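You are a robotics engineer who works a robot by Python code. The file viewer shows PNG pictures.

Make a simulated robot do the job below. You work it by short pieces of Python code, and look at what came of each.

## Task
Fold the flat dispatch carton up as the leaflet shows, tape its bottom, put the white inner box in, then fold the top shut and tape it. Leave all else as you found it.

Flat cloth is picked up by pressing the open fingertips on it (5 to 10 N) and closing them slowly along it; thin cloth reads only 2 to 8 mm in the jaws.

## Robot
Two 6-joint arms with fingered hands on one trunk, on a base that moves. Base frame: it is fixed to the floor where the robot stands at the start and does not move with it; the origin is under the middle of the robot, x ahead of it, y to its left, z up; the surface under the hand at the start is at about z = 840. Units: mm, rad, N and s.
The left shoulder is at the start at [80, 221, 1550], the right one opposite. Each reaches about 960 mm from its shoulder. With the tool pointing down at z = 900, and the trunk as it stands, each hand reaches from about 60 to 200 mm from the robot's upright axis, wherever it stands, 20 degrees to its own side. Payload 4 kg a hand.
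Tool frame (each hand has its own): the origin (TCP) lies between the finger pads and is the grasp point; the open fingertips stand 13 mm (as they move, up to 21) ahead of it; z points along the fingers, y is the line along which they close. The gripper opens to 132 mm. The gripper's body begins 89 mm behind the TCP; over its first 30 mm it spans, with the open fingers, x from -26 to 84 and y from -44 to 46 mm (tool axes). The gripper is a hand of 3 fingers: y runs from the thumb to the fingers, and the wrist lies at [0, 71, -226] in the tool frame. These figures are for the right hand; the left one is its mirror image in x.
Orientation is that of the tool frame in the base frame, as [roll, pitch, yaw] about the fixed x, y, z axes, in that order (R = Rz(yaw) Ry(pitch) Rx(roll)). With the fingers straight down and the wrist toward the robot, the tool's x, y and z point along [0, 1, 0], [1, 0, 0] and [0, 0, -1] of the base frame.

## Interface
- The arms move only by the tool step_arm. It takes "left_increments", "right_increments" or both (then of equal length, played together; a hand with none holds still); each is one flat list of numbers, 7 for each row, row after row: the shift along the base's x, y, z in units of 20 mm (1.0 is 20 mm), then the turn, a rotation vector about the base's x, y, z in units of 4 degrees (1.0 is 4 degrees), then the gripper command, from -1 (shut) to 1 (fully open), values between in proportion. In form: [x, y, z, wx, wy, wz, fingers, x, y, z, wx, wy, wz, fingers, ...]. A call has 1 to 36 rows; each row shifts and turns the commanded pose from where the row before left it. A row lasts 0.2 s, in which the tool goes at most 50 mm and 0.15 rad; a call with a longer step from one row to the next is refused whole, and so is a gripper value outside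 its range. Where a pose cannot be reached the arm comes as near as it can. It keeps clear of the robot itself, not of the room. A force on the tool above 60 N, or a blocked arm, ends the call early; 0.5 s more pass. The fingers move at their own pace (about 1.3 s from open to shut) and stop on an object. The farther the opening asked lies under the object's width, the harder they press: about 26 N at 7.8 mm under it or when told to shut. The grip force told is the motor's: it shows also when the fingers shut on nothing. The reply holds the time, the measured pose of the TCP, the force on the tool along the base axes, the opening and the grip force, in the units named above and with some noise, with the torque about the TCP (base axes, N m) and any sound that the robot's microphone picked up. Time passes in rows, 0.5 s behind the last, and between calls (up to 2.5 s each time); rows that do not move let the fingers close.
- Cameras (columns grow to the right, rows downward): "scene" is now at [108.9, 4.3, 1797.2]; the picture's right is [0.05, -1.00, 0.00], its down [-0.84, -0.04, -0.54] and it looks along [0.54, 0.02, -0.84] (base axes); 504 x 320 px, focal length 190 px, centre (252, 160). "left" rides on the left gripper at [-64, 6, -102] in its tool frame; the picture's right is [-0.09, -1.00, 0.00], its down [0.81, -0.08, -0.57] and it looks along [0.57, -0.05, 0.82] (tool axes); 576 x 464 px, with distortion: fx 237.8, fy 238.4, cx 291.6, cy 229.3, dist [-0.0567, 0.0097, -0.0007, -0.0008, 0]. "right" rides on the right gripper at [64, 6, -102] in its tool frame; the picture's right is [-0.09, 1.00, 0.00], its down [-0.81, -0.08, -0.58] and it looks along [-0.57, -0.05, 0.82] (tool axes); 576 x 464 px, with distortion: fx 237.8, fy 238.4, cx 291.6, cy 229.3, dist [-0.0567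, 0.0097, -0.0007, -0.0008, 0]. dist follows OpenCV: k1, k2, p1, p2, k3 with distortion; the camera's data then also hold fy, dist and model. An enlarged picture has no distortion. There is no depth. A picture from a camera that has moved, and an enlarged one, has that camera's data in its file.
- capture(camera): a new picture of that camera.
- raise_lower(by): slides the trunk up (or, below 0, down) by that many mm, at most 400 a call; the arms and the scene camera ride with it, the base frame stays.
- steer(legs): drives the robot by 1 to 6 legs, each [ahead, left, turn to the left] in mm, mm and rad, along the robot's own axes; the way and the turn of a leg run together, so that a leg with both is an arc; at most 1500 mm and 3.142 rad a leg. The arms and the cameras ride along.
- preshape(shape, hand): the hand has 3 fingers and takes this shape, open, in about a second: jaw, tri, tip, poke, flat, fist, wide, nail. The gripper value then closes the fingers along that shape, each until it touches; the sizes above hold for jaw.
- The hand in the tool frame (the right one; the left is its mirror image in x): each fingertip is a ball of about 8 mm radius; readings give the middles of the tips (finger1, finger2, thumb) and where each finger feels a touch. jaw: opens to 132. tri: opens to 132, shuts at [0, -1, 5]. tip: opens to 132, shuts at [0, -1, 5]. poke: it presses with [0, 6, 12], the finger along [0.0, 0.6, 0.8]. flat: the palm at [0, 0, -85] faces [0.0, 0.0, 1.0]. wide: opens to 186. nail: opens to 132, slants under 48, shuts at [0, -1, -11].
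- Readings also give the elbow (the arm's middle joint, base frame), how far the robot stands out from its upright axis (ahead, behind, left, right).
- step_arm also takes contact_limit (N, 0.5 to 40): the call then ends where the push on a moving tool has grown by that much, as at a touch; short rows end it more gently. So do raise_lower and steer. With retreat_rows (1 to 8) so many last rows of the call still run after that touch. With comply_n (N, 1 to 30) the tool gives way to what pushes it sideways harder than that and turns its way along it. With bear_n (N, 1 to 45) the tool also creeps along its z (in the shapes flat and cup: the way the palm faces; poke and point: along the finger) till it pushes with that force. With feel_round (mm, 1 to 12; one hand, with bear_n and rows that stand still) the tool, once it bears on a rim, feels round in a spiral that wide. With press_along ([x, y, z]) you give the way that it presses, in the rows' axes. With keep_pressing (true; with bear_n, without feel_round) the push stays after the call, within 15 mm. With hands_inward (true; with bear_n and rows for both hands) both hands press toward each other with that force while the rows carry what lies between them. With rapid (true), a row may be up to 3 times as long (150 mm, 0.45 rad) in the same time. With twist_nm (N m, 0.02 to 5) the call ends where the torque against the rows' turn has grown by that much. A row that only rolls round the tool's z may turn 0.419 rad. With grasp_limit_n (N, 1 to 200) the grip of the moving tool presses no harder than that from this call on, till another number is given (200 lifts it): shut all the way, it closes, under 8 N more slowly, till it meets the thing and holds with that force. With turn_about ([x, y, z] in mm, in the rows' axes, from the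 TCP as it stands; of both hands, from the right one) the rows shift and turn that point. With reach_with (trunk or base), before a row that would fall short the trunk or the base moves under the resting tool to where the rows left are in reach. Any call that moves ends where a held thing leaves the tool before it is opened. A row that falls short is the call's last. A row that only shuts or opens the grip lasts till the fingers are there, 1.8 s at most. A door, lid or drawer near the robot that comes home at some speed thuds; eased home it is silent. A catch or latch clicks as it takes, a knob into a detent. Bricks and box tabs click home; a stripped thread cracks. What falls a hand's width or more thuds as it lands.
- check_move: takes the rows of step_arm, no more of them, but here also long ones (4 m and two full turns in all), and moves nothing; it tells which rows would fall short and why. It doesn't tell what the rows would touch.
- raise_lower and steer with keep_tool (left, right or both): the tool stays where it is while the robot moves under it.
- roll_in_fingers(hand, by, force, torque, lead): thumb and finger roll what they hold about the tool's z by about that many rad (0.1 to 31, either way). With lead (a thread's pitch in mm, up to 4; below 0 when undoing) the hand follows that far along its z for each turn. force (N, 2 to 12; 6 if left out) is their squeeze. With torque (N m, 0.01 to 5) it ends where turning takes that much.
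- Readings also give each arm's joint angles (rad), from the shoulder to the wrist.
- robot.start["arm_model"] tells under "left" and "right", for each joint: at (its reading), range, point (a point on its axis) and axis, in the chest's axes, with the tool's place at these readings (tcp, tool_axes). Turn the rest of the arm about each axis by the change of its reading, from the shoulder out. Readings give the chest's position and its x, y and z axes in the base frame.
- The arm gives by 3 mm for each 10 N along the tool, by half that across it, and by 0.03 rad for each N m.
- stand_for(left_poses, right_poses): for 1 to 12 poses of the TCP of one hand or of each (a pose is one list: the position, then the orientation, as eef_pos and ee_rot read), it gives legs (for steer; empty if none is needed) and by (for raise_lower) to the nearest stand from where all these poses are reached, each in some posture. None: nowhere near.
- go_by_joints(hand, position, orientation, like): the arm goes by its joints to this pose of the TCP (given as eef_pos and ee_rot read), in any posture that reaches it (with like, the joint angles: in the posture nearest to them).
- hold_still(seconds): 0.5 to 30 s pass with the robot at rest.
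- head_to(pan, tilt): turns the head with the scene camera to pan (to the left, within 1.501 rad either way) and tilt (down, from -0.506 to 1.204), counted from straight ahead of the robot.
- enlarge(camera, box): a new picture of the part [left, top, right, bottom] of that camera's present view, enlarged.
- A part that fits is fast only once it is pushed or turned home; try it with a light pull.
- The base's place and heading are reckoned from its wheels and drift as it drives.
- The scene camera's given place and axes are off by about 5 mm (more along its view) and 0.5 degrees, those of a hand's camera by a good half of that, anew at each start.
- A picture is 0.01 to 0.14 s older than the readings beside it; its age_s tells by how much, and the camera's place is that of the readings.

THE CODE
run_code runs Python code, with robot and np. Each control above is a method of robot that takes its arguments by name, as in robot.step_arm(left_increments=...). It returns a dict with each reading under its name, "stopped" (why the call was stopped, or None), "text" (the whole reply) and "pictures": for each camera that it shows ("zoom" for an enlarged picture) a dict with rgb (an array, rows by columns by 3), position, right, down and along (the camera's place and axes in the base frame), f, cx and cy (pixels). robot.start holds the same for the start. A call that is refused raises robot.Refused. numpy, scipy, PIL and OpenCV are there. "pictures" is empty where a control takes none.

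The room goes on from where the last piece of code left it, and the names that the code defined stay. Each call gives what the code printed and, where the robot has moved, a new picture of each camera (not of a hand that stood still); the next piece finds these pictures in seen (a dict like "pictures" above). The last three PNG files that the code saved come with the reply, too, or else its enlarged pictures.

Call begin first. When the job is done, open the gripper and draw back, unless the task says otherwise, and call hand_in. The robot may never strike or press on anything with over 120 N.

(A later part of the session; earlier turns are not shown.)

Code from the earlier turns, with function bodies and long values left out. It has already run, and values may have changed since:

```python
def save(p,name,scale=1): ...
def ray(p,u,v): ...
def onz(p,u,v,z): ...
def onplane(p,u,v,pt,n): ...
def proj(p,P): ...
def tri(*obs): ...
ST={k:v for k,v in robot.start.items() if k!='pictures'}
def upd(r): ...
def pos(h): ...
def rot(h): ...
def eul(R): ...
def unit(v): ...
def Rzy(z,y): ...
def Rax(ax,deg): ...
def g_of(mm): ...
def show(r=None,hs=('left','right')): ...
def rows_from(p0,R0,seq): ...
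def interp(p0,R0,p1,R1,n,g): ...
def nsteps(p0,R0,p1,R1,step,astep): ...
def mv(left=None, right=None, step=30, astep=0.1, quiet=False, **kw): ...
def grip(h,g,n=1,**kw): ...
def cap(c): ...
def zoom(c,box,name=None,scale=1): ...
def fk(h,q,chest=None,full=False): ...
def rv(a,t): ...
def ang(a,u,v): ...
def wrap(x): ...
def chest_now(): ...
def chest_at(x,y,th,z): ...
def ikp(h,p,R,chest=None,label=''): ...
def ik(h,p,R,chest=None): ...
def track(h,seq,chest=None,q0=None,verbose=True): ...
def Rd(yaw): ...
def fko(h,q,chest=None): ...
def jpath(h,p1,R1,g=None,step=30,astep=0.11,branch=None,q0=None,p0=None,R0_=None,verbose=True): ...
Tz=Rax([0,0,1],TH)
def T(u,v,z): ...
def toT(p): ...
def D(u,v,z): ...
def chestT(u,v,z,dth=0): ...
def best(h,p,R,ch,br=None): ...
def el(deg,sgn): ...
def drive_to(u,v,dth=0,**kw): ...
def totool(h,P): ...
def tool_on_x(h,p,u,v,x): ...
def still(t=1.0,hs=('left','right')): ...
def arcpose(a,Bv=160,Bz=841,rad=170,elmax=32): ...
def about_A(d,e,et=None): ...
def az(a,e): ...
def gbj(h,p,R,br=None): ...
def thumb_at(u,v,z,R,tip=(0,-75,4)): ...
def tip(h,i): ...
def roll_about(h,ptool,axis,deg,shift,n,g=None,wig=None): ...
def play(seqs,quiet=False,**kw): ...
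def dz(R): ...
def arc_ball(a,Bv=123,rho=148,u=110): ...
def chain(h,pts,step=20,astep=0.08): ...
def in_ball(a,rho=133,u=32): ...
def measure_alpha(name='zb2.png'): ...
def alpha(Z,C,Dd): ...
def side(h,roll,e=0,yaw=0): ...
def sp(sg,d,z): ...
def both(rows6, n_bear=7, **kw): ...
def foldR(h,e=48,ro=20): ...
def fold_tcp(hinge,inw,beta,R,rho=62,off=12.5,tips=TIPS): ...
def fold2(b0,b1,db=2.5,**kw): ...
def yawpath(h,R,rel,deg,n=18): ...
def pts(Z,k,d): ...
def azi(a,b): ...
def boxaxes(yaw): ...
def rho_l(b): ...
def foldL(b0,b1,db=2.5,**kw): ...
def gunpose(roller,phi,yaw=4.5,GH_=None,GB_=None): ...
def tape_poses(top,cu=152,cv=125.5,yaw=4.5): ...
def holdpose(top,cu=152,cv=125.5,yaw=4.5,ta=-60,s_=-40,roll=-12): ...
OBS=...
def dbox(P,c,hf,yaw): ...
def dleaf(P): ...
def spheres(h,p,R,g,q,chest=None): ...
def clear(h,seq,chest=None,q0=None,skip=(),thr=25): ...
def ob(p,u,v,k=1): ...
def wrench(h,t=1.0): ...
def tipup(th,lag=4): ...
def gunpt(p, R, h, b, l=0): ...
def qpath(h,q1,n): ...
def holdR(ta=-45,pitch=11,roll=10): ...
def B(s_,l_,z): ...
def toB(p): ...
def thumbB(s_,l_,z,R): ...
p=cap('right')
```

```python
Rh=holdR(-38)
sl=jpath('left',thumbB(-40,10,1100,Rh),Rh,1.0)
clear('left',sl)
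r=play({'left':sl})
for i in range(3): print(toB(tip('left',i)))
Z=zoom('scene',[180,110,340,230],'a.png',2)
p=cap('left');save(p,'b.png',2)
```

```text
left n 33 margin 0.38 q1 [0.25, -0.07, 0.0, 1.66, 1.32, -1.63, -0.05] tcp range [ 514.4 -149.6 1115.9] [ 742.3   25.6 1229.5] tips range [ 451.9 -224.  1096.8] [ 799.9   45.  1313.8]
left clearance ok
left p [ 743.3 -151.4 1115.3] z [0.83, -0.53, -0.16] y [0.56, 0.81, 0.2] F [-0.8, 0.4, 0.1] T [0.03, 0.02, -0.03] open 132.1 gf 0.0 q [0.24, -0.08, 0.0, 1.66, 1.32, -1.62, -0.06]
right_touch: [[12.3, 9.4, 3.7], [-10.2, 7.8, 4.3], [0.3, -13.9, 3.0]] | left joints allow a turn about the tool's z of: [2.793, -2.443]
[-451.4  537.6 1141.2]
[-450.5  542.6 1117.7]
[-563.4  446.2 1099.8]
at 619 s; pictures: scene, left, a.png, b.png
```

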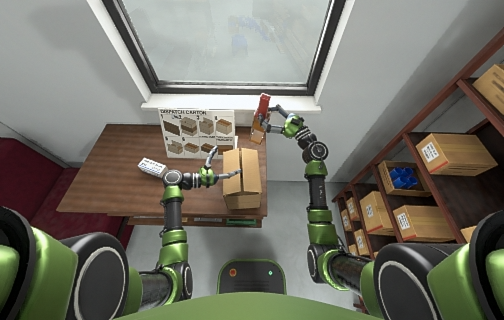

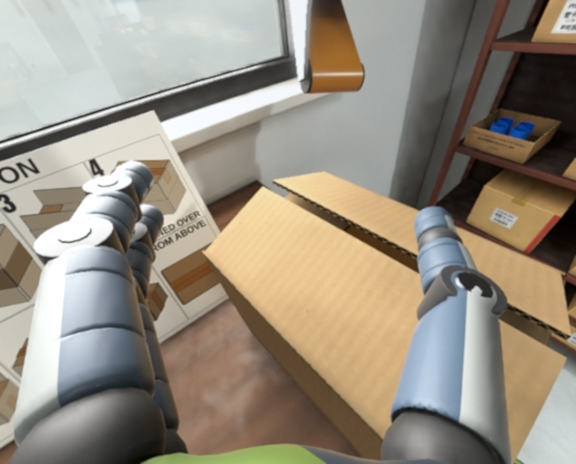

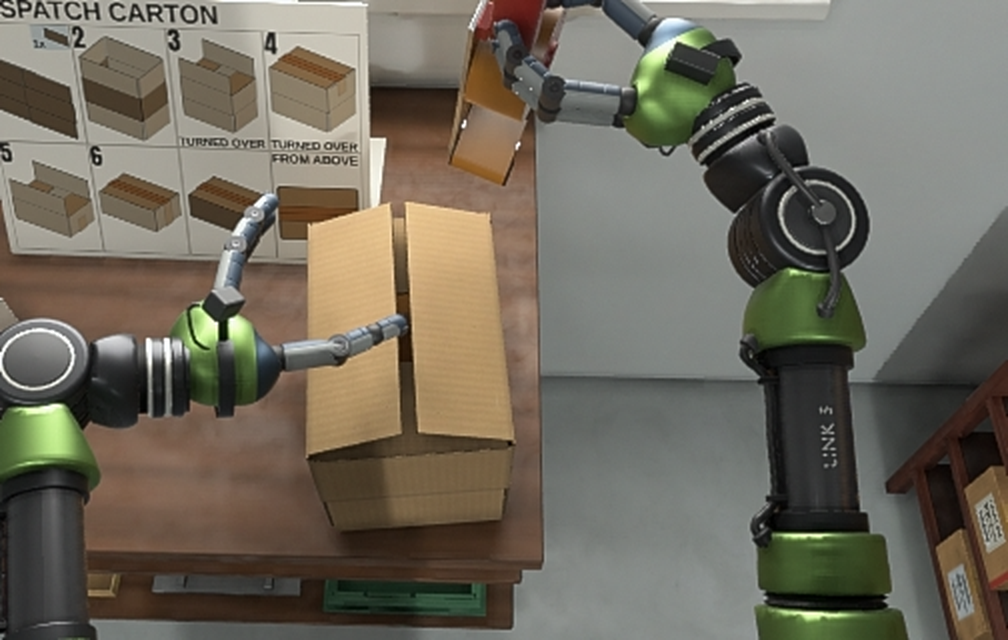

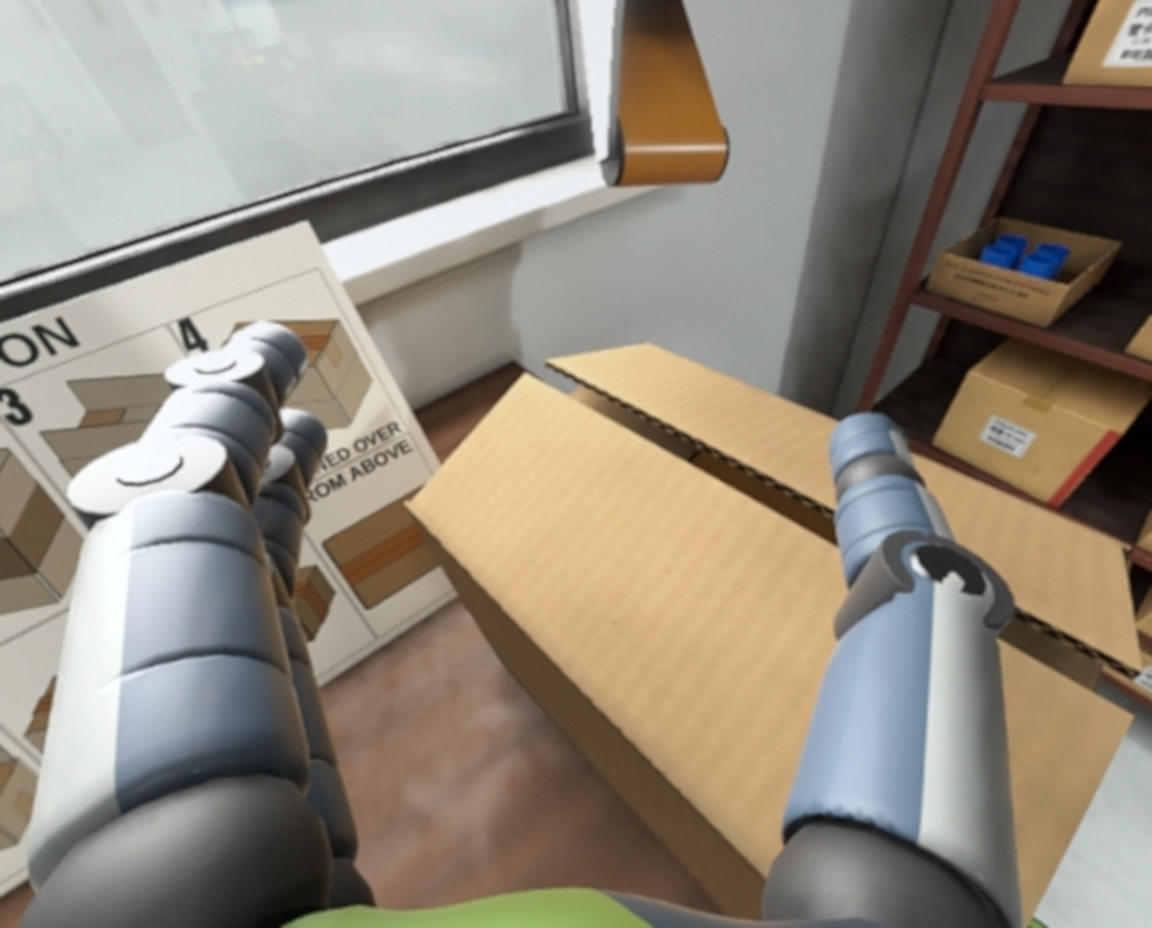

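```python
pg,Rg=gunpose(T(290,137,1110),92)
sr=chain('right',[(pg,Rg,-1)],step=15,astep=0.06)
clear('right',sr)
r=play({'right':sr})
still(1.0)
Z1=zoom('scene',[215,100,305,170],'a.png',2)
Z2=zoom('left',[130,20,370,280],'b.png',2)
print(Z1['rgb'].shape,Z2['rgb'].shape)
```

```text
right clearance ok
right p [ 917.8 -186.3 1295.7] z [-0.16, 0.99, 0.0] y [-0.99, -0.16, 0.03] F [-0.5, -0.2, -4.3] T [-0.04, 0.03, 0.0] open 19.9 gf 26.4 q [-0.09, 0.61, 0.0, 1.1, -1.7, 0.86, 0.21]
right_touch: [[12.1, 8.7, 4.1], [-10.5, 8.2, 4.3], [-0.1, -13.9, 3.1]] | right joints allow a turn about the tool's z of: [1.92, -1.047]
mean F (table axes) {'left': [-0.29, -0.24, -0.13], 'right': [-0.17, 0.17, -4.38]} {'left': [157.7, 189.2, 1114.8], 'right': [329.3, 138.6, 1295.6]}
(320, 504, 3) (461, 576, 3)
at 623 s; pictures: scene, right, a.png, b.png
```

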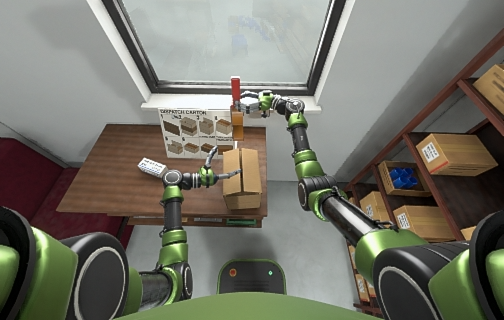

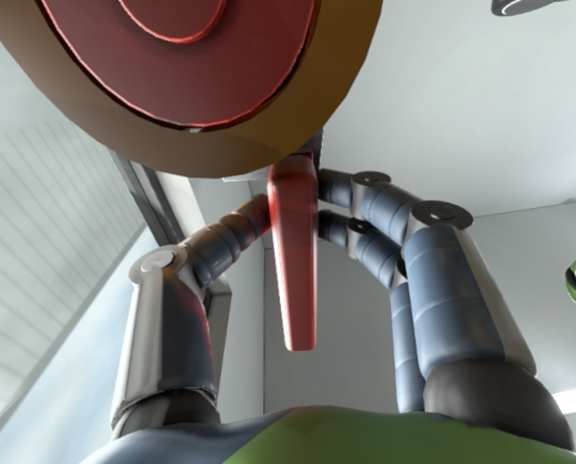

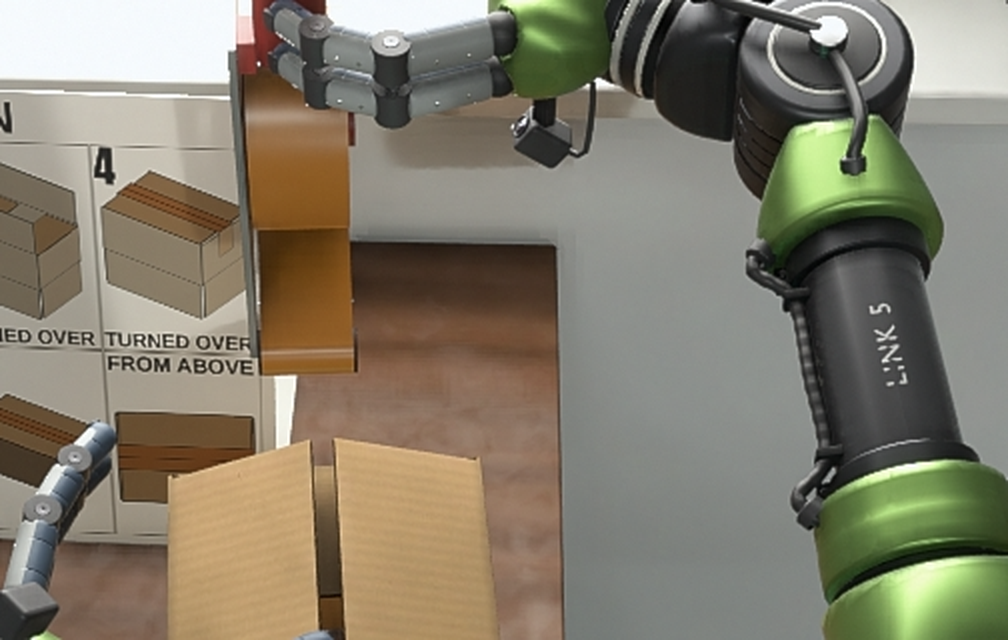

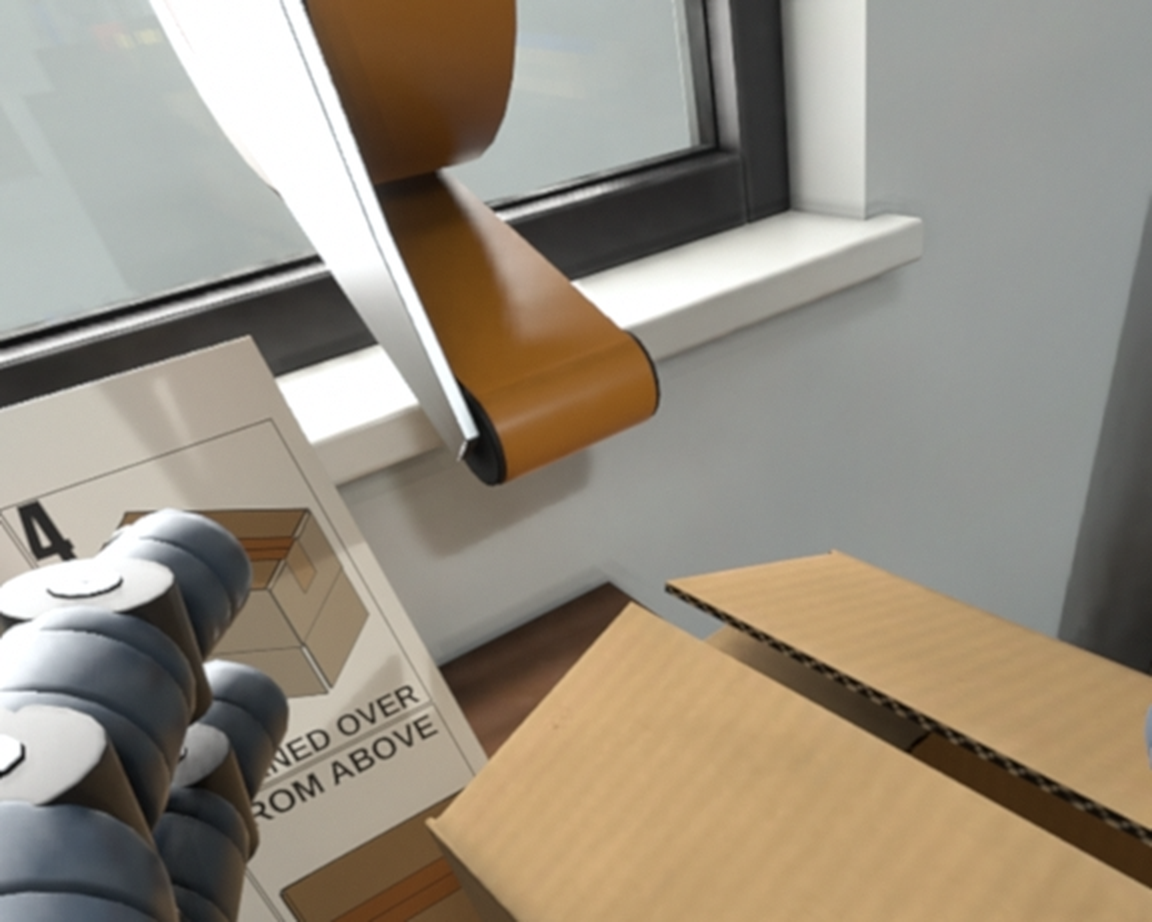

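```python
from PIL import Image,ImageDraw
def overlay(Z,lines,name,k=2):
    im=Image.fromarray(np.array(Z['rgb']).astype('uint8')).resize((Z['rgb'].shape[1]*k,Z['rgb'].shape[0]*k),Image.LANCZOS);d=ImageDraw.Draw(im)
    for L,c in lines:
        q=proj(Z,np.array(L))*k
        d.line([tuple(x) for x in q],fill=c,width=1)
    im.save(name)
def gunlines(p=None,R=None):
    p=pos('right') if p is None else p;R=rot('right') if R is None else R
    L=[]
    for l_ in(-24,24):
        L.append(([gunpt(p,R,12*np.cos(t),12*np.sin(t),l_-4) for t in np.linspace(0,2*np.pi,25)],(0,255,0)))
    L.append(([gunpt(p,R,11,26,-28),gunpt(p,R,11,26,20)],(255,0,255)))
    return L
def boxlines(top=1032,bot=920):
    c=[(123.5,86.5),(123.5,-86.5),(-123.5,-86.5),(-123.5,86.5),(123.5,86.5)]
    return [([B(s,l,top) for s,l in c],(255,0,0)),([B(s,l,bot) for s,l in c],(255,0,0)),([B(123.5,0,top),B(-123.5,0,top),B(-123.5,0,bot)],(0,0,255))]
overlay(Z1,gunlines()+boxlines(),'a.png');overlay(Z2,gunlines()+boxlines(),'b.png')
for n,a_,b_ in (('tapeL bottom',(261,373),(507,480)),('tapeR bottom',(355,371),(650,412)),('Lflap far corner',(310,441),(631,603)),('Rflap far corner',(335,438),(667,583)),('R outer',(481,460),(838,552)),('L outer',(168,477),(428,820))):
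    X,e=tri(ob(Z1,*a_,2),ob(Z2,*b_,2));print(n,toT(X),toB(X),e)
```

```text
tapeL bottom [ 281.8  166.  1103. ] [ 130.7   30.4 1103. ] [1.5 1.5]
tapeR bottom [ 284.1  116.8 1103.4] [ 129.   -18.8 1103.4] [2.3 2.3]
Lflap far corner [ 273.2  142.6 1055.4] [ 120.3    7.7 1055.4] [2. 2.]
Rflap far corner [ 274.6  128.5 1055.5] [ 120.4   -6.4 1055.5] [1.3 1.3]
R outer [ 280.8   47.4 1026.8] [ 120.   -87.7 1026.8] [1.2 1.2]
L outer [ 272.3  225.2 1021. ] [ 126.1   90.1 1021. ] [2.1 2.1]
at 623 s; pictures: a.png, b.png
```

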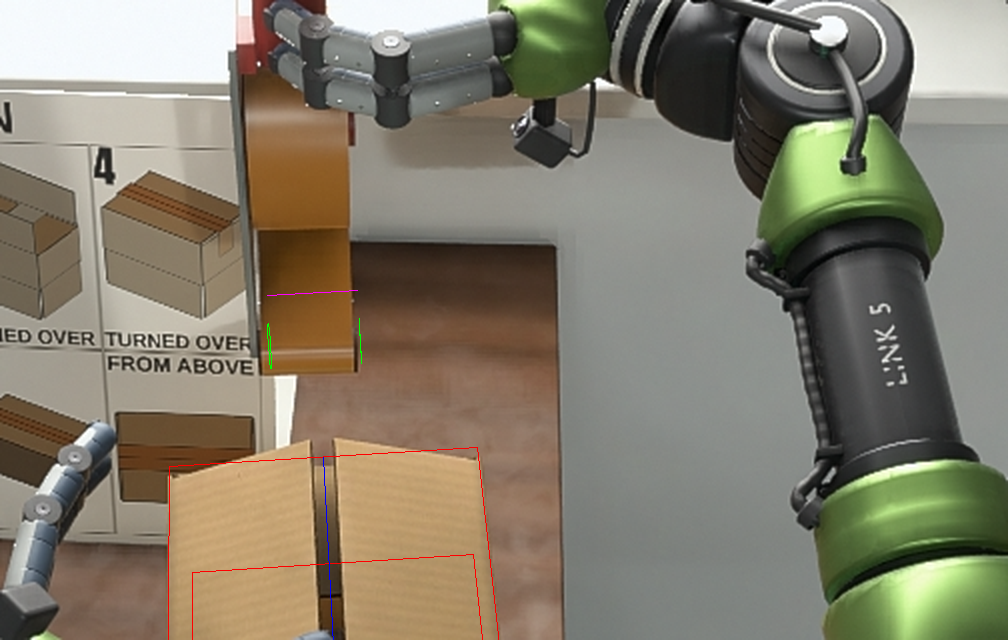

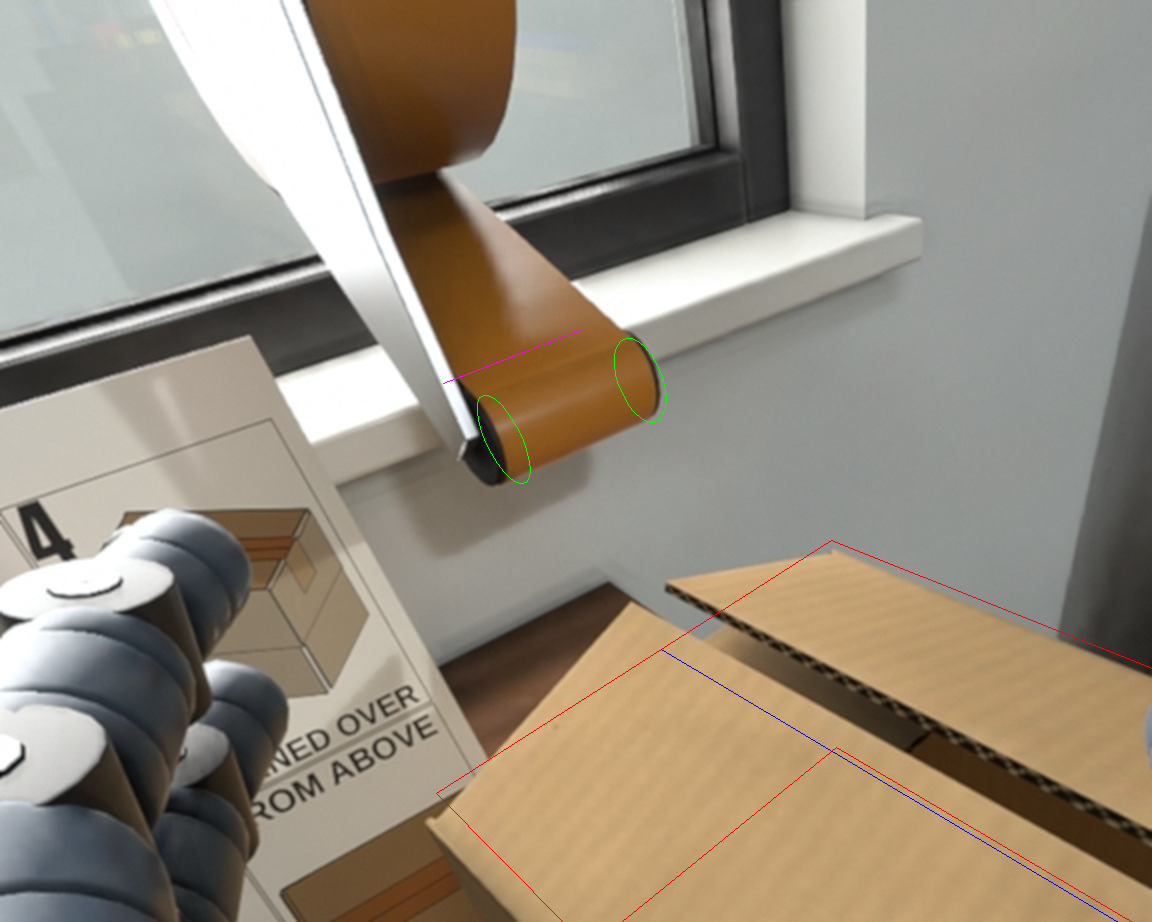

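```python
r=mv(left=(thumbB(-15,-16,1075,Rh),Rh,1),step=10,quiet=True)
def thumbpos(): return toB(pos('left')+rot('left')@np.array([0,-75,4.]))
def mF(h,t=0.6):
    r=upd(robot.hold_still(seconds=t));return np.array(r.get(h+'_mean force',r[h+'_wrist_force']))@Tz
F0L=mF('left',1.0);print(F0L,thumbpos())
for z in (1062,1054,1048,1044):
    r=mv(left=(thumbB(-15,-16,z,Rh),Rh,1),step=4,quiet=True)
    F=mF('left');print(z,F.round(1),thumbpos(),ST.get('left_touch'))
    if F[2]>12:break
Z1=zoom('scene',[200,130,290,215],'a.png',2)
p=cap('left');save(p,'b.png',2)
```

```text
[ 0.1 -0.2  0.2] [ -15.9  -16.6 1075.3]
1062 [-0.   0.1  1.3] [ -16.2  -14.8 1062.8] [None, None, [8.1, -72.4, -6.6]]
1054 [-0.1 -1.3  3.1] [ -14.   -16.5 1053.8] [None, None, [9.6, -68.0, -19.5]]
1048 [-0.3 -1.3  3.4] [ -15.3  -16.1 1048.5] [None, None, [8.3, -68.9, -18.0]]
1044 [-0.6 -0.7  4.1] [ -13.7  -16.6 1043.8] [None, None, [7.2, -76.6, 5.0]]
at 632 s; pictures: scene, left, a.png, b.png
```

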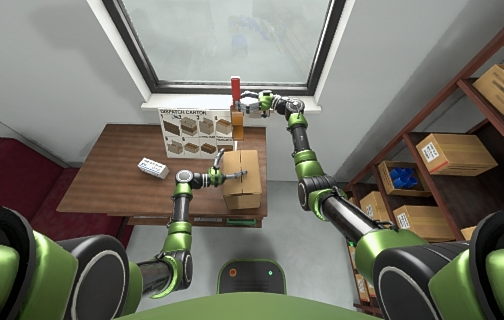

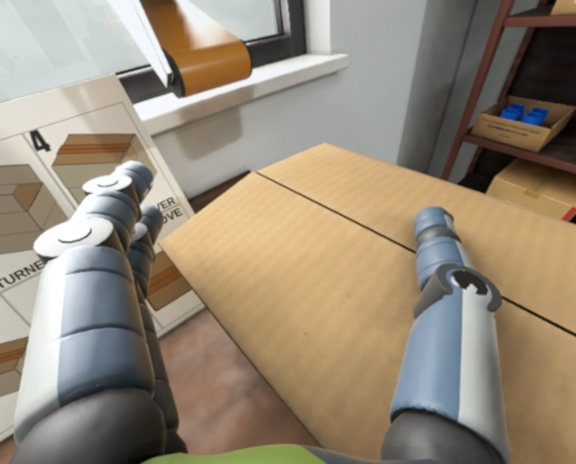

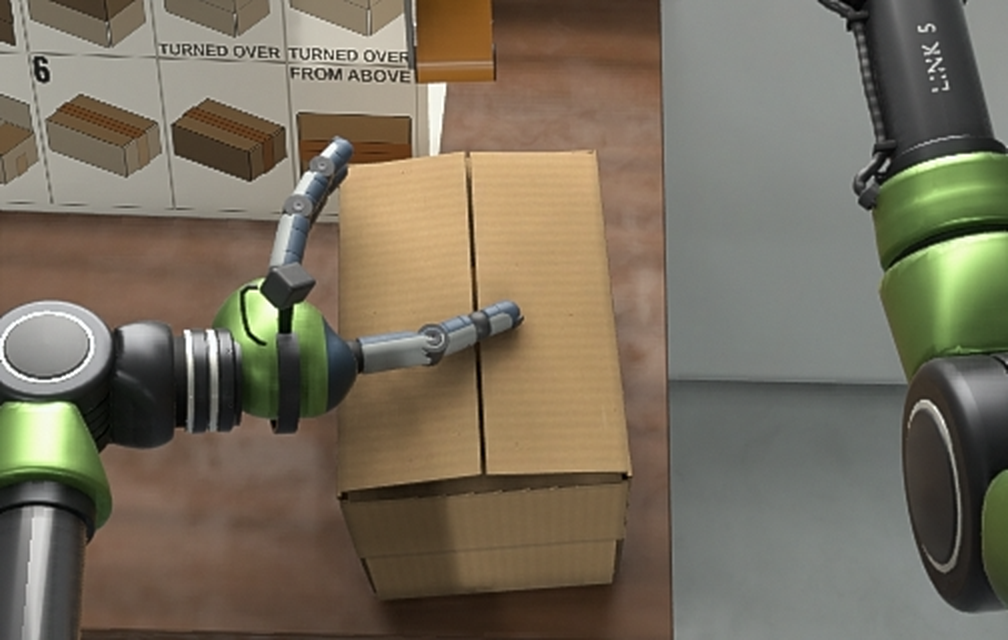

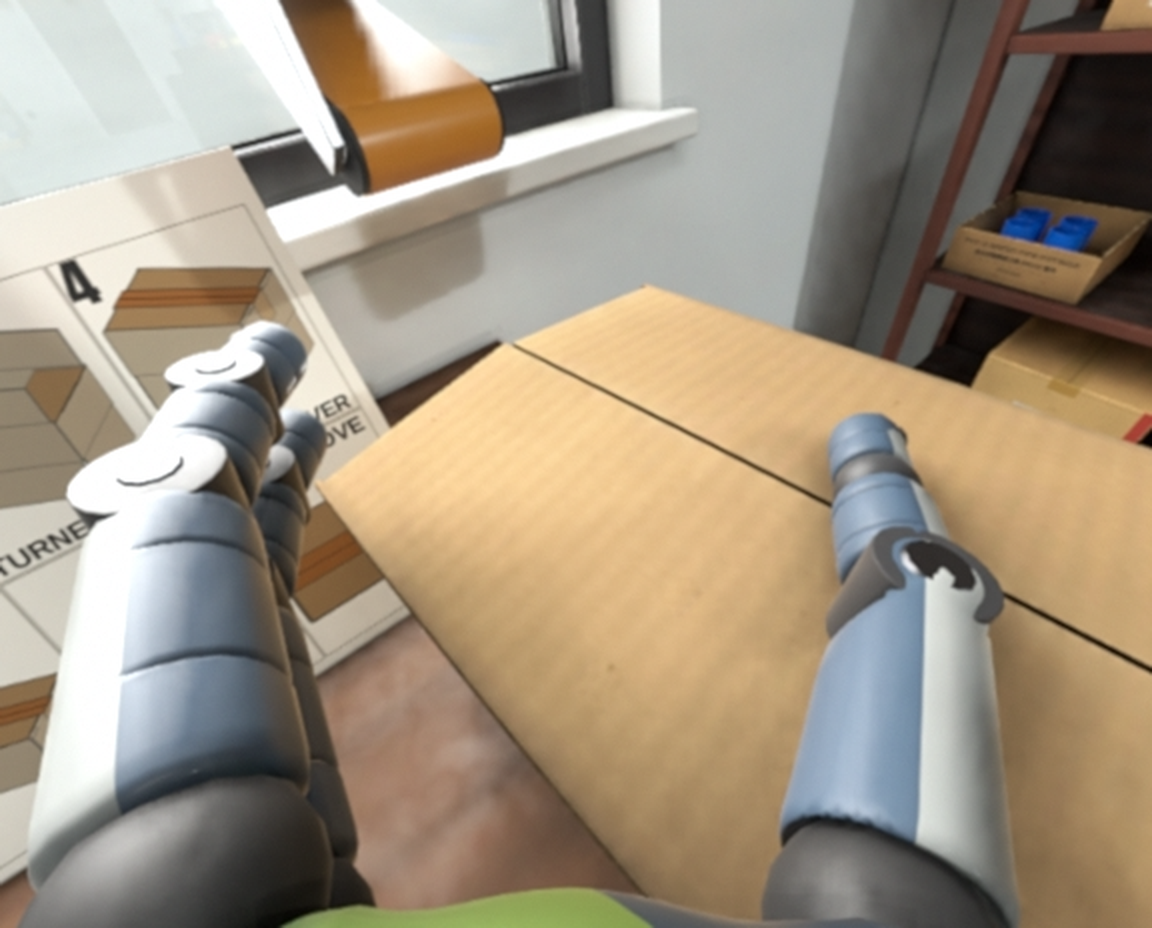

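```python
for z in (1041,1038.5,1036.5,1034.5,1033):
    r=mv(left=(thumbB(-14,-16,z,Rh),Rh,1),step=3,quiet=True)
    F=mF('left');print(z,F.round(1),thumbpos(),ST.get('left_touch'))
    if F[2]>10.5:break
Z1=zoom('scene',[200,130,290,215],'a.png',2)
p=cap('left');save(p,'b.png',2)
```

```text
1041 [-0.1 -0.9  4.1] [ -14.8  -14.7 1041.9] [None, None, [7.2, -75.9, 5.5]]
1038.5 [-0.1 -0.5  4.7] [ -15.1  -16.  1039.3] [None, None, [6.8, -78.8, 6.9]]
1036.5 [-1.7 -0.1  6.7] [ -14.   -14.9 1036.8] [None, None, [6.0, -81.4, 7.5]]
1034.5 [-1.9  0.8  8.9] [ -14.5  -16.5 1036.5] [None, None, [5.8, -82.6, 8.0]]
1033 [-2.9  0.  14. ] [ -14.4  -17.3 1035.9] [None, None, [6.0, -83.0, 8.9]]
at 638 s; pictures: scene, left, a.png, b.png
```

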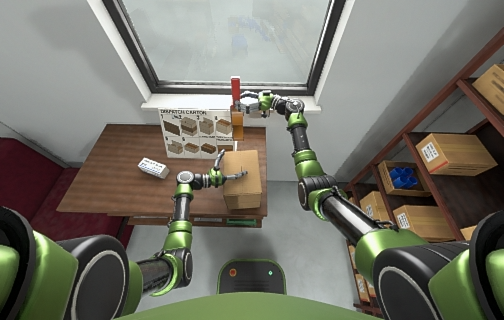

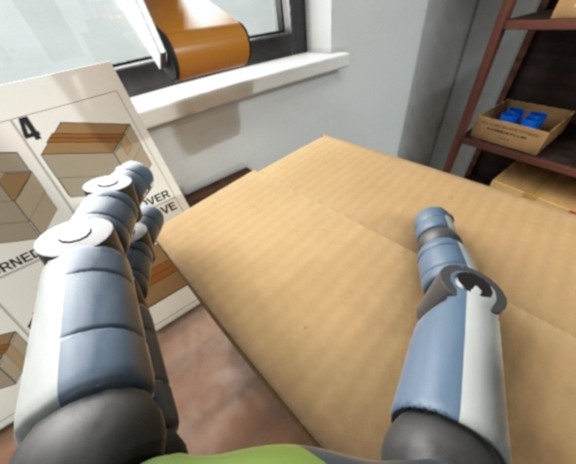

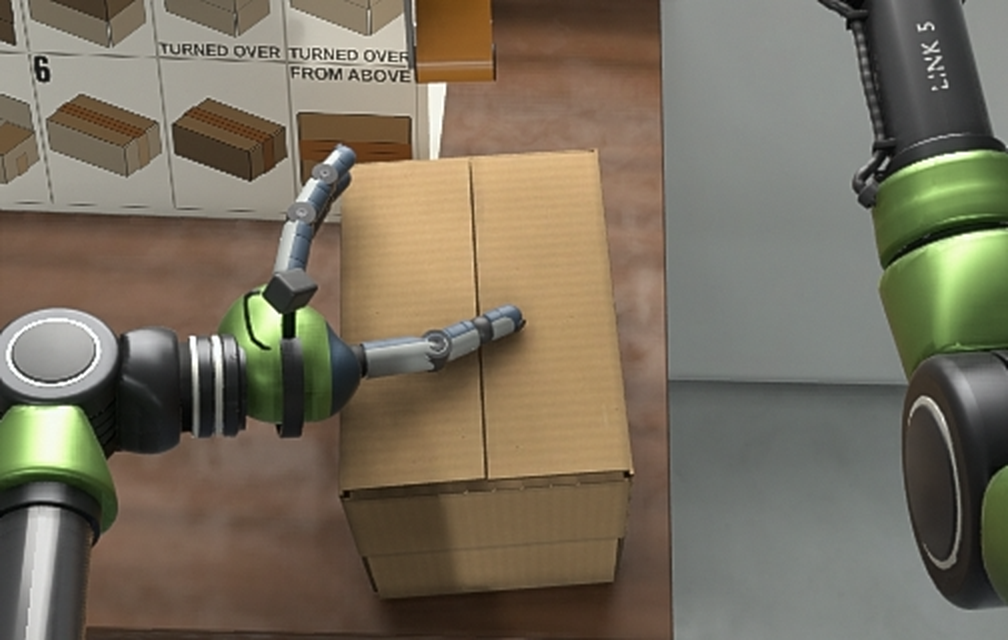

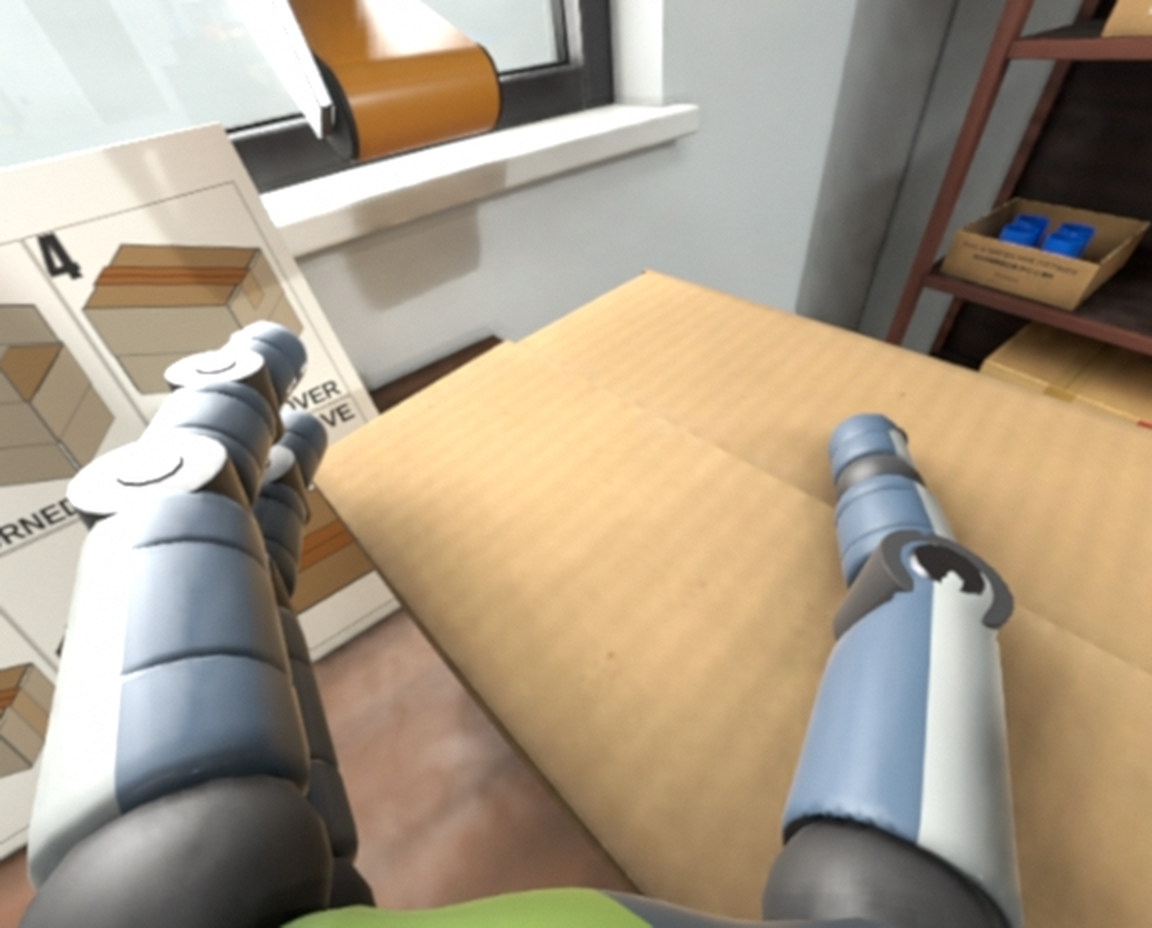

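```python
o={n:toB(onz(Z1,uv[0]/2,uv[1]/2,1028)) for n,uv in {'far':(469,156),'near':(487,478),'FR':(596,150),'NR':(630,470),'NL':(342,491)}.items()}
print(o)
TOP=1028
def GP(s,z,phi,l=-3.5): return gunpose(B(s,l,z),phi,4.7)
def butt(p=None):
    p=p or cap('right');im=np.array(p['rgb']).astype(int)
    m=(im[...,0]>im[...,1]*1.35+8)&(im[...,0]>im[...,2]*1.35+8)&(im[...,1]<im[...,2]*1.35+8)
    m[:200]=0
    import scipy.ndimage as ni
    lab,n=ni.label(m);sz=ni.sum(m,lab,range(1,n+1));k=np.argmax(sz)+1;ys,xs=np.where(lab==k)
    y1=ys.max();c=lambda a,b:xs[(ys>=a)&(ys<=b)].mean()
    return round(c(y1-14,y1-4),1),int(y1),round(c(245,255),1)
print(butt())
seq=chain('right',[(*GP(156,1100,90),-1),(*GP(152,TOP-46,90),-1)],step=10,astep=0.04)
clear('right',seq)
r=play({'right':seq})
F0R=mF('right',1.0);print(F0R,butt())
Z1=zoom('scene',[200,110,290,195],'a.png',2)
p=cap('left');save(p,'b.png',2)
```

```text
{'far': array([ 120.9,    0.3, 1028. ]), 'near': array([-114.5,   -0.4, 1028. ]), 'FR': array([ 119.3,  -86.7, 1028. ]), 'NR': array([-115.9,  -85.7, 1028. ]), 'NL': array([-116.2,   85.5, 1028. ])}
(np.float64(302.4), 350, np.float64(297.0))
unreachable 12
!! ['right hand out of reach, approached as far as the arm can: row 14 (row 14: the arm is stretched; short by 9.0 mm and 0.0 rad)']
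right p [ 929.1 -188.  1178.1] z [-0.17, 0.99, 0.0] y [-0.99, -0.17, 0.01] F [0.2, 0.5, -3.9] T [-0.03, 0.1, 0.02] open 19.9 gf 26.5 q [-0.09, 0.85, 0.0, 0.29, -1.23, 0.94, -0.54]
left_touch: [-, -, [5.9, -82.3, 9.4]] | right_touch: [[12.0, 8.8, 3.6], [-11.0, 8.3, 3.7], [0.1, -14.1, 3.3]] | right hand out of reach, approached as far as the arm can: row 14 (row 14: the arm is stretched; short by 9.0 mm and 0.0 rad) | right joints allow a turn about the tool's z of: [1.047, 0.0]
[-0.1  0.1 -3.9] (np.float64(302.1), 350, np.float64(296.9))
at 642 s; pictures: scene, right, a.png, b.png
```

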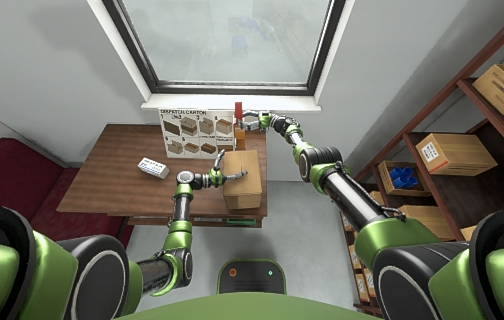

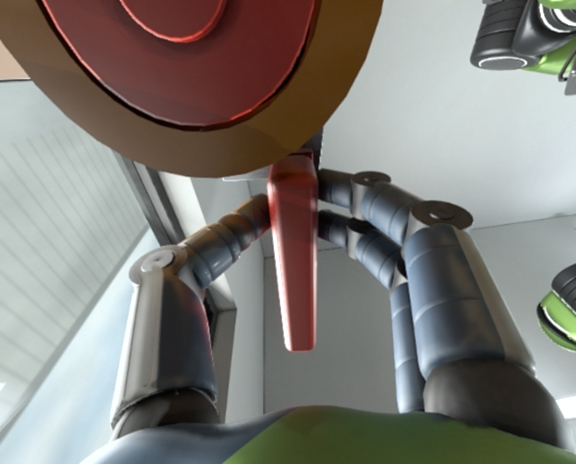

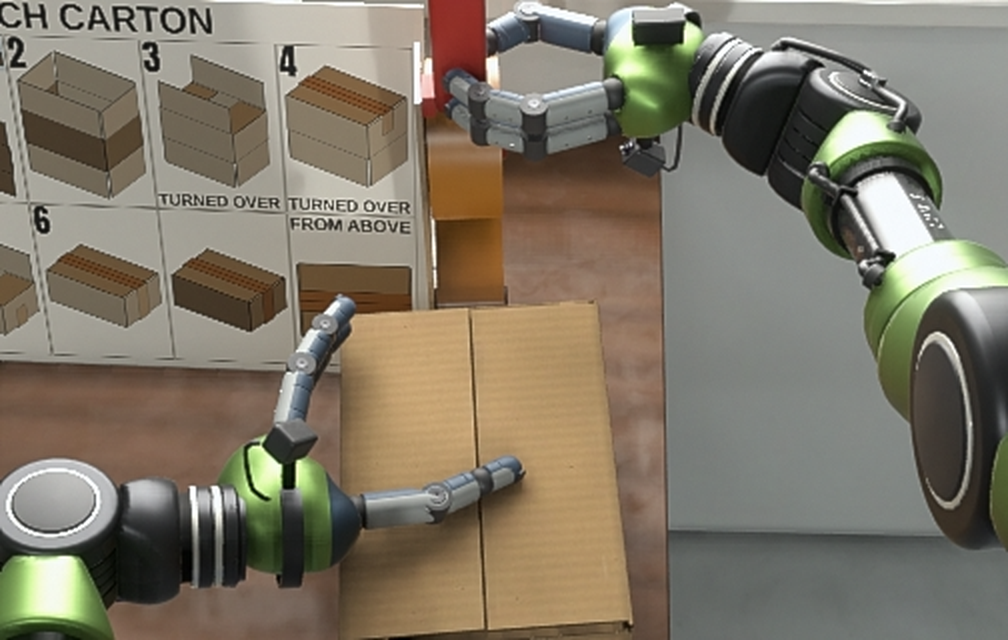

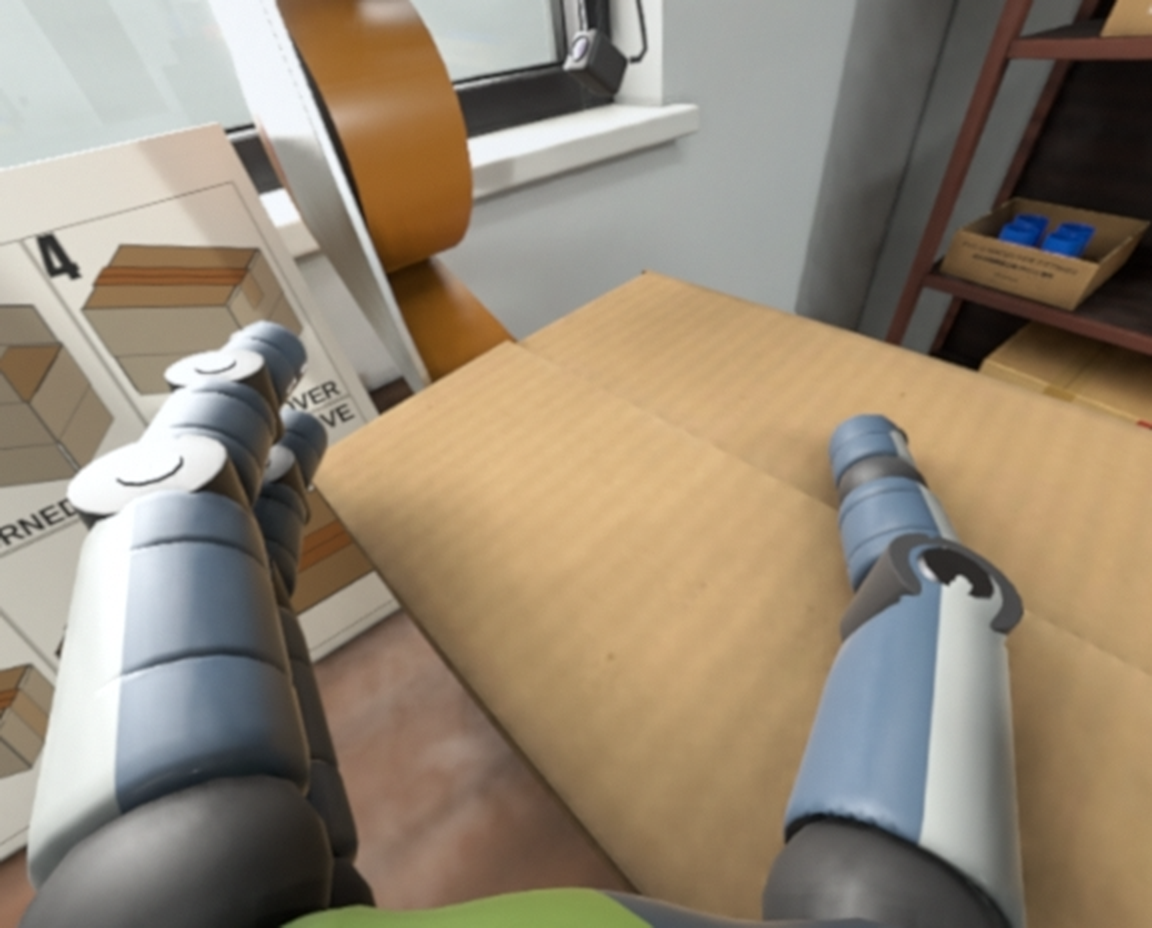

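```python
print([k for k in ST if 'chest' in k or 'trunk' in k or 'robot' in k]);print(ST.get('chest'))
PS=[GP(150,TOP-52,90),GP(135,TOP-52,100),GP(130,TOP+12,100),GP(0,TOP+12,105),GP(-110,TOP+12,100),GP(-125,TOP+12,60),GP(-135,TOP-50,35),GP(-135,TOP-50,15),GP(-125,TOP-50,75)]
PL=[(thumbB(-14,-16,TOP+8,Rh),Rh),(thumbB(-14,58,TOP+8,Rh),Rh),(thumbB(-14,58,TOP+40,Rh),Rh)]
for bu in (-400,-370,-340,-310):
    for cz in (1576,1540,1500):
        ch=chestT(bu,70,cz,0)
        def mm(h,p,R,br):
            s=[x for x in ik(h,p,R,ch) if np.sign(x[1][5])==br]
            return (round(s[0][0],2),round(s[0][1][3],1)) if s else None
        print(bu,cz,[mm('right',*P,1) for P in PS],[mm('left',*P,-1) for P in PL])
```

```text
['trunk travel left (down, up)', 'robot x, y, heading', 'chest position', 'chest axes']
None
-400 1576 [None, None, (0.59, np.float64(0.6)), (0.99, np.float64(1.3)), (0.78, np.float64(1.8)), (0.59, np.float64(2.0)), (0.61, np.float64(1.6)), (0.26, np.float64(1.4)), (0.78, np.float64(1.8))] [(0.5, np.float64(1.4)), (0.32, np.float64(1.3)), (0.3, np.float64(1.4))]
-400 1540 [(0.52, np.float64(0.6)), None, (0.77, np.float64(0.8)), (0.92, np.float64(1.4)), (0.69, np.float64(1.9)), (0.48, np.float64(2.1)), (0.68, np.float64(1.8)), (0.33, np.float64(1.5)), (0.67, np.float64(1.9))] [(0.48, np.float64(1.5)), (0.29, np.float64(1.5)), (0.27, np.float64(1.6))]
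-400 1500 [(0.76, np.float64(0.8)), (0.6, np.float64(0.6)), (0.92, np.float64(1.0)), (0.85, np.float64(1.5)), (0.6, np.float64(2.0)), (0.37, np.float64(2.2)), (0.64, np.float64(1.9)), (0.4, np.float64(1.7)), (0.55, np.float64(2.0))] [(0.45, np.float64(1.6)), (0.26, np.float64(1.6)), (0.24, np.float64(1.7))]
-370 1576 [(0.59, np.float64(0.6)), (0.35, np.float64(0.4)), (0.86, np.float64(0.9)), (0.96, np.float64(1.5)), (0.7, np.float64(1.9)), (0.53, np.float64(2.0)), (0.61, np.float64(1.7)), (0.26, np.float64(1.4)), (0.72, np.float64(1.8))] [(0.49, np.float64(1.5)), (0.29, np.float64(1.4)), (0.27, np.float64(1.5))]
-370 1540 [(0.81, np.float64(0.8)), (0.68, np.float64(0.7)), (0.99, np.float64(1.0)), (0.89, np.float64(1.6)), (0.61, np.float64(2.0)), (0.43, np.float64(2.1)), (0.6, np.float64(1.8)), (0.33, np.float64(1.6)), (0.6, np.float64(2.0))] [(0.46, np.float64(1.6)), (0.26, np.float64(1.5)), (0.24, np.float64(1.6))]
-370 1500 [(0.98, np.float64(1.0)), (0.87, np.float64(0.9)), (1.01, np.float64(1.1)), (0.83, np.float64(1.6)), (0.52, np.float64(2.1)), (0.31, np.float64(2.3)), (0.56, np.float64(1.9)), (0.4, np.float64(1.7)), (0.49, np.float64(2.1))] [(0.43, np.float64(1.7)), (0.23, np.float64(1.7)), (0.21, np.float64(1.8))]
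-340 1576 [(0.84, np.float64(0.9)), (0.73, np.float64(0.8)), (1.04, np.float64(1.1)), (0.94, np.float64(1.6)), (0.62, np.float64(1.9)), (0.49, np.float64(2.1)), (0.58, np.float64(1.7)), (0.27, np.float64(1.4)), (0.66, np.float64(1.9))] [(0.47, np.float64(1.5)), (0.26, np.float64(1.5)), (0.23, np.float64(1.6))]
-340 1540 [(1.0, np.float64(1.0)), (0.91, np.float64(0.9)), (1.04, np.float64(1.2)), (0.87, np.float64(1.7)), (0.53, np.float64(2.0)), (0.38, np.float64(2.2)), (0.53, np.float64(1.8)), (0.33, np.float64(1.6)), (0.55, np.float64(2.0))] [(0.44, np.float64(1.7)), (0.23, np.float64(1.6)), (0.2, np.float64(1.7))]
-340 1500 [(1.14, np.float64(1.2)), (1.06, np.float64(1.1)), (0.96, np.float64(1.3)), (0.81, np.float64(1.8)), (0.43, np.float64(2.1)), (0.26, np.float64(2.3)), (0.49, np.float64(2.0)), (0.4, np.float64(1.8)), (0.43, np.float64(2.1))] [(0.41, np.float64(1.8)), (0.2, np.float64(1.7)), (0.18, np.float64(1.8))]
-310 1576 [(1.02, np.float64(1.1)), (0.93, np.float64(1.0)), (1.08, np.float64(1.2)), (0.89, np.float64(1.7)), (0.55, np.float64(2.0)), (0.45, np.float64(2.1)), (0.51, np.float64(1.7)), (0.29, np.float64(1.4)), (0.61, np.float64(2.0))] [(0.45, np.float64(1.6)), (0.22, np.float64(1.6)), (0.19, np.float64(1.7))]
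-310 1540 [(1.16, np.float64(1.2)), (1.08, np.float64(1.1)), (1.0, np.float64(1.3)), (0.8, np.float64(1.8)), (0.45, np.float64(2.1)), (0.34, np.float64(2.2)), (0.46, np.float64(1.9)), (0.35, np.float64(1.6)), (0.5, np.float64(2.1))] [(0.42, np.float64(1.7)), (0.19, np.float64(1.7)), (0.17, np.float64(1.8))]
-310 1500 [(1.16, np.float64(1.3)), (1.06, np.float64(1.2)), (0.92, np.float64(1.4)), (0.72, np.float64(1.8)), (0.36, np.float64(2.2)), (0.22, np.float64(2.3)), (0.42, np.float64(2.0)), (0.42, np.float64(1.8)), (0.38, np.float64(2.2))] [(0.39, np.float64(1.9)), (0.16, np.float64(1.8)), (0.14, np.float64(1.9))]
at 642 s; pictures: none, as the robot has not moved
```

```python
print(mF('left'),thumbpos())
r=mv(left=(thumbB(-14,-16,1050,Rh),Rh,1),right=(*GP(156,TOP+10,90),-1),step=8,quiet=True)
print(mF('left'),thumbpos(),ST['chest position'])
r=upd(robot.raise_lower(by=-70,keep_tool='both'));show(r);print(ST['chest position'],thumbpos(),toB(pos('right')))
```

```text
[-3.9 -1.1 13.5] [ -14.8  -17.4 1035.9]
[ 0.8 -0.2  2.5] [ -11.1  -16.2 1044.1] [206.4, -316.2, 1576.1]
left p [ 773.7 -169.8 1061.7] z [0.83, -0.53, -0.16] y [0.55, 0.8, 0.23] F [0.0, -0.4, 2.3] T [-0.19, 0.11, 0.04] open 131.7 gf 0.1 q [0.17, -0.02, 0.0, 1.66, 1.3, -1.55, -0.01]
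right p [ 932.  -186.  1226.1] z [-0.17, 0.99, -0.0] y [-0.99, -0.17, 0.0] F [-0.2, 0.4, -3.6] T [-0.07, 0.05, 0.0] open 19.9 gf 25.8 q [-0.09, 0.66, 0.0, 1.01, -1.66, 0.86, 0.13]
left_touch: [-, -, [8.0, -77.3, 4.0]] | right_touch: [[12.4, 8.9, 4.2], [-10.4, 8.0, 4.3], [-1.2, -14.4, 3.7]]
[206.7, -315.3, 1506.0] [ -11.5  -15.2 1043.5] [ 189.7   -3.  1226.1]
at 648 s; pictures: scene, right, left
```

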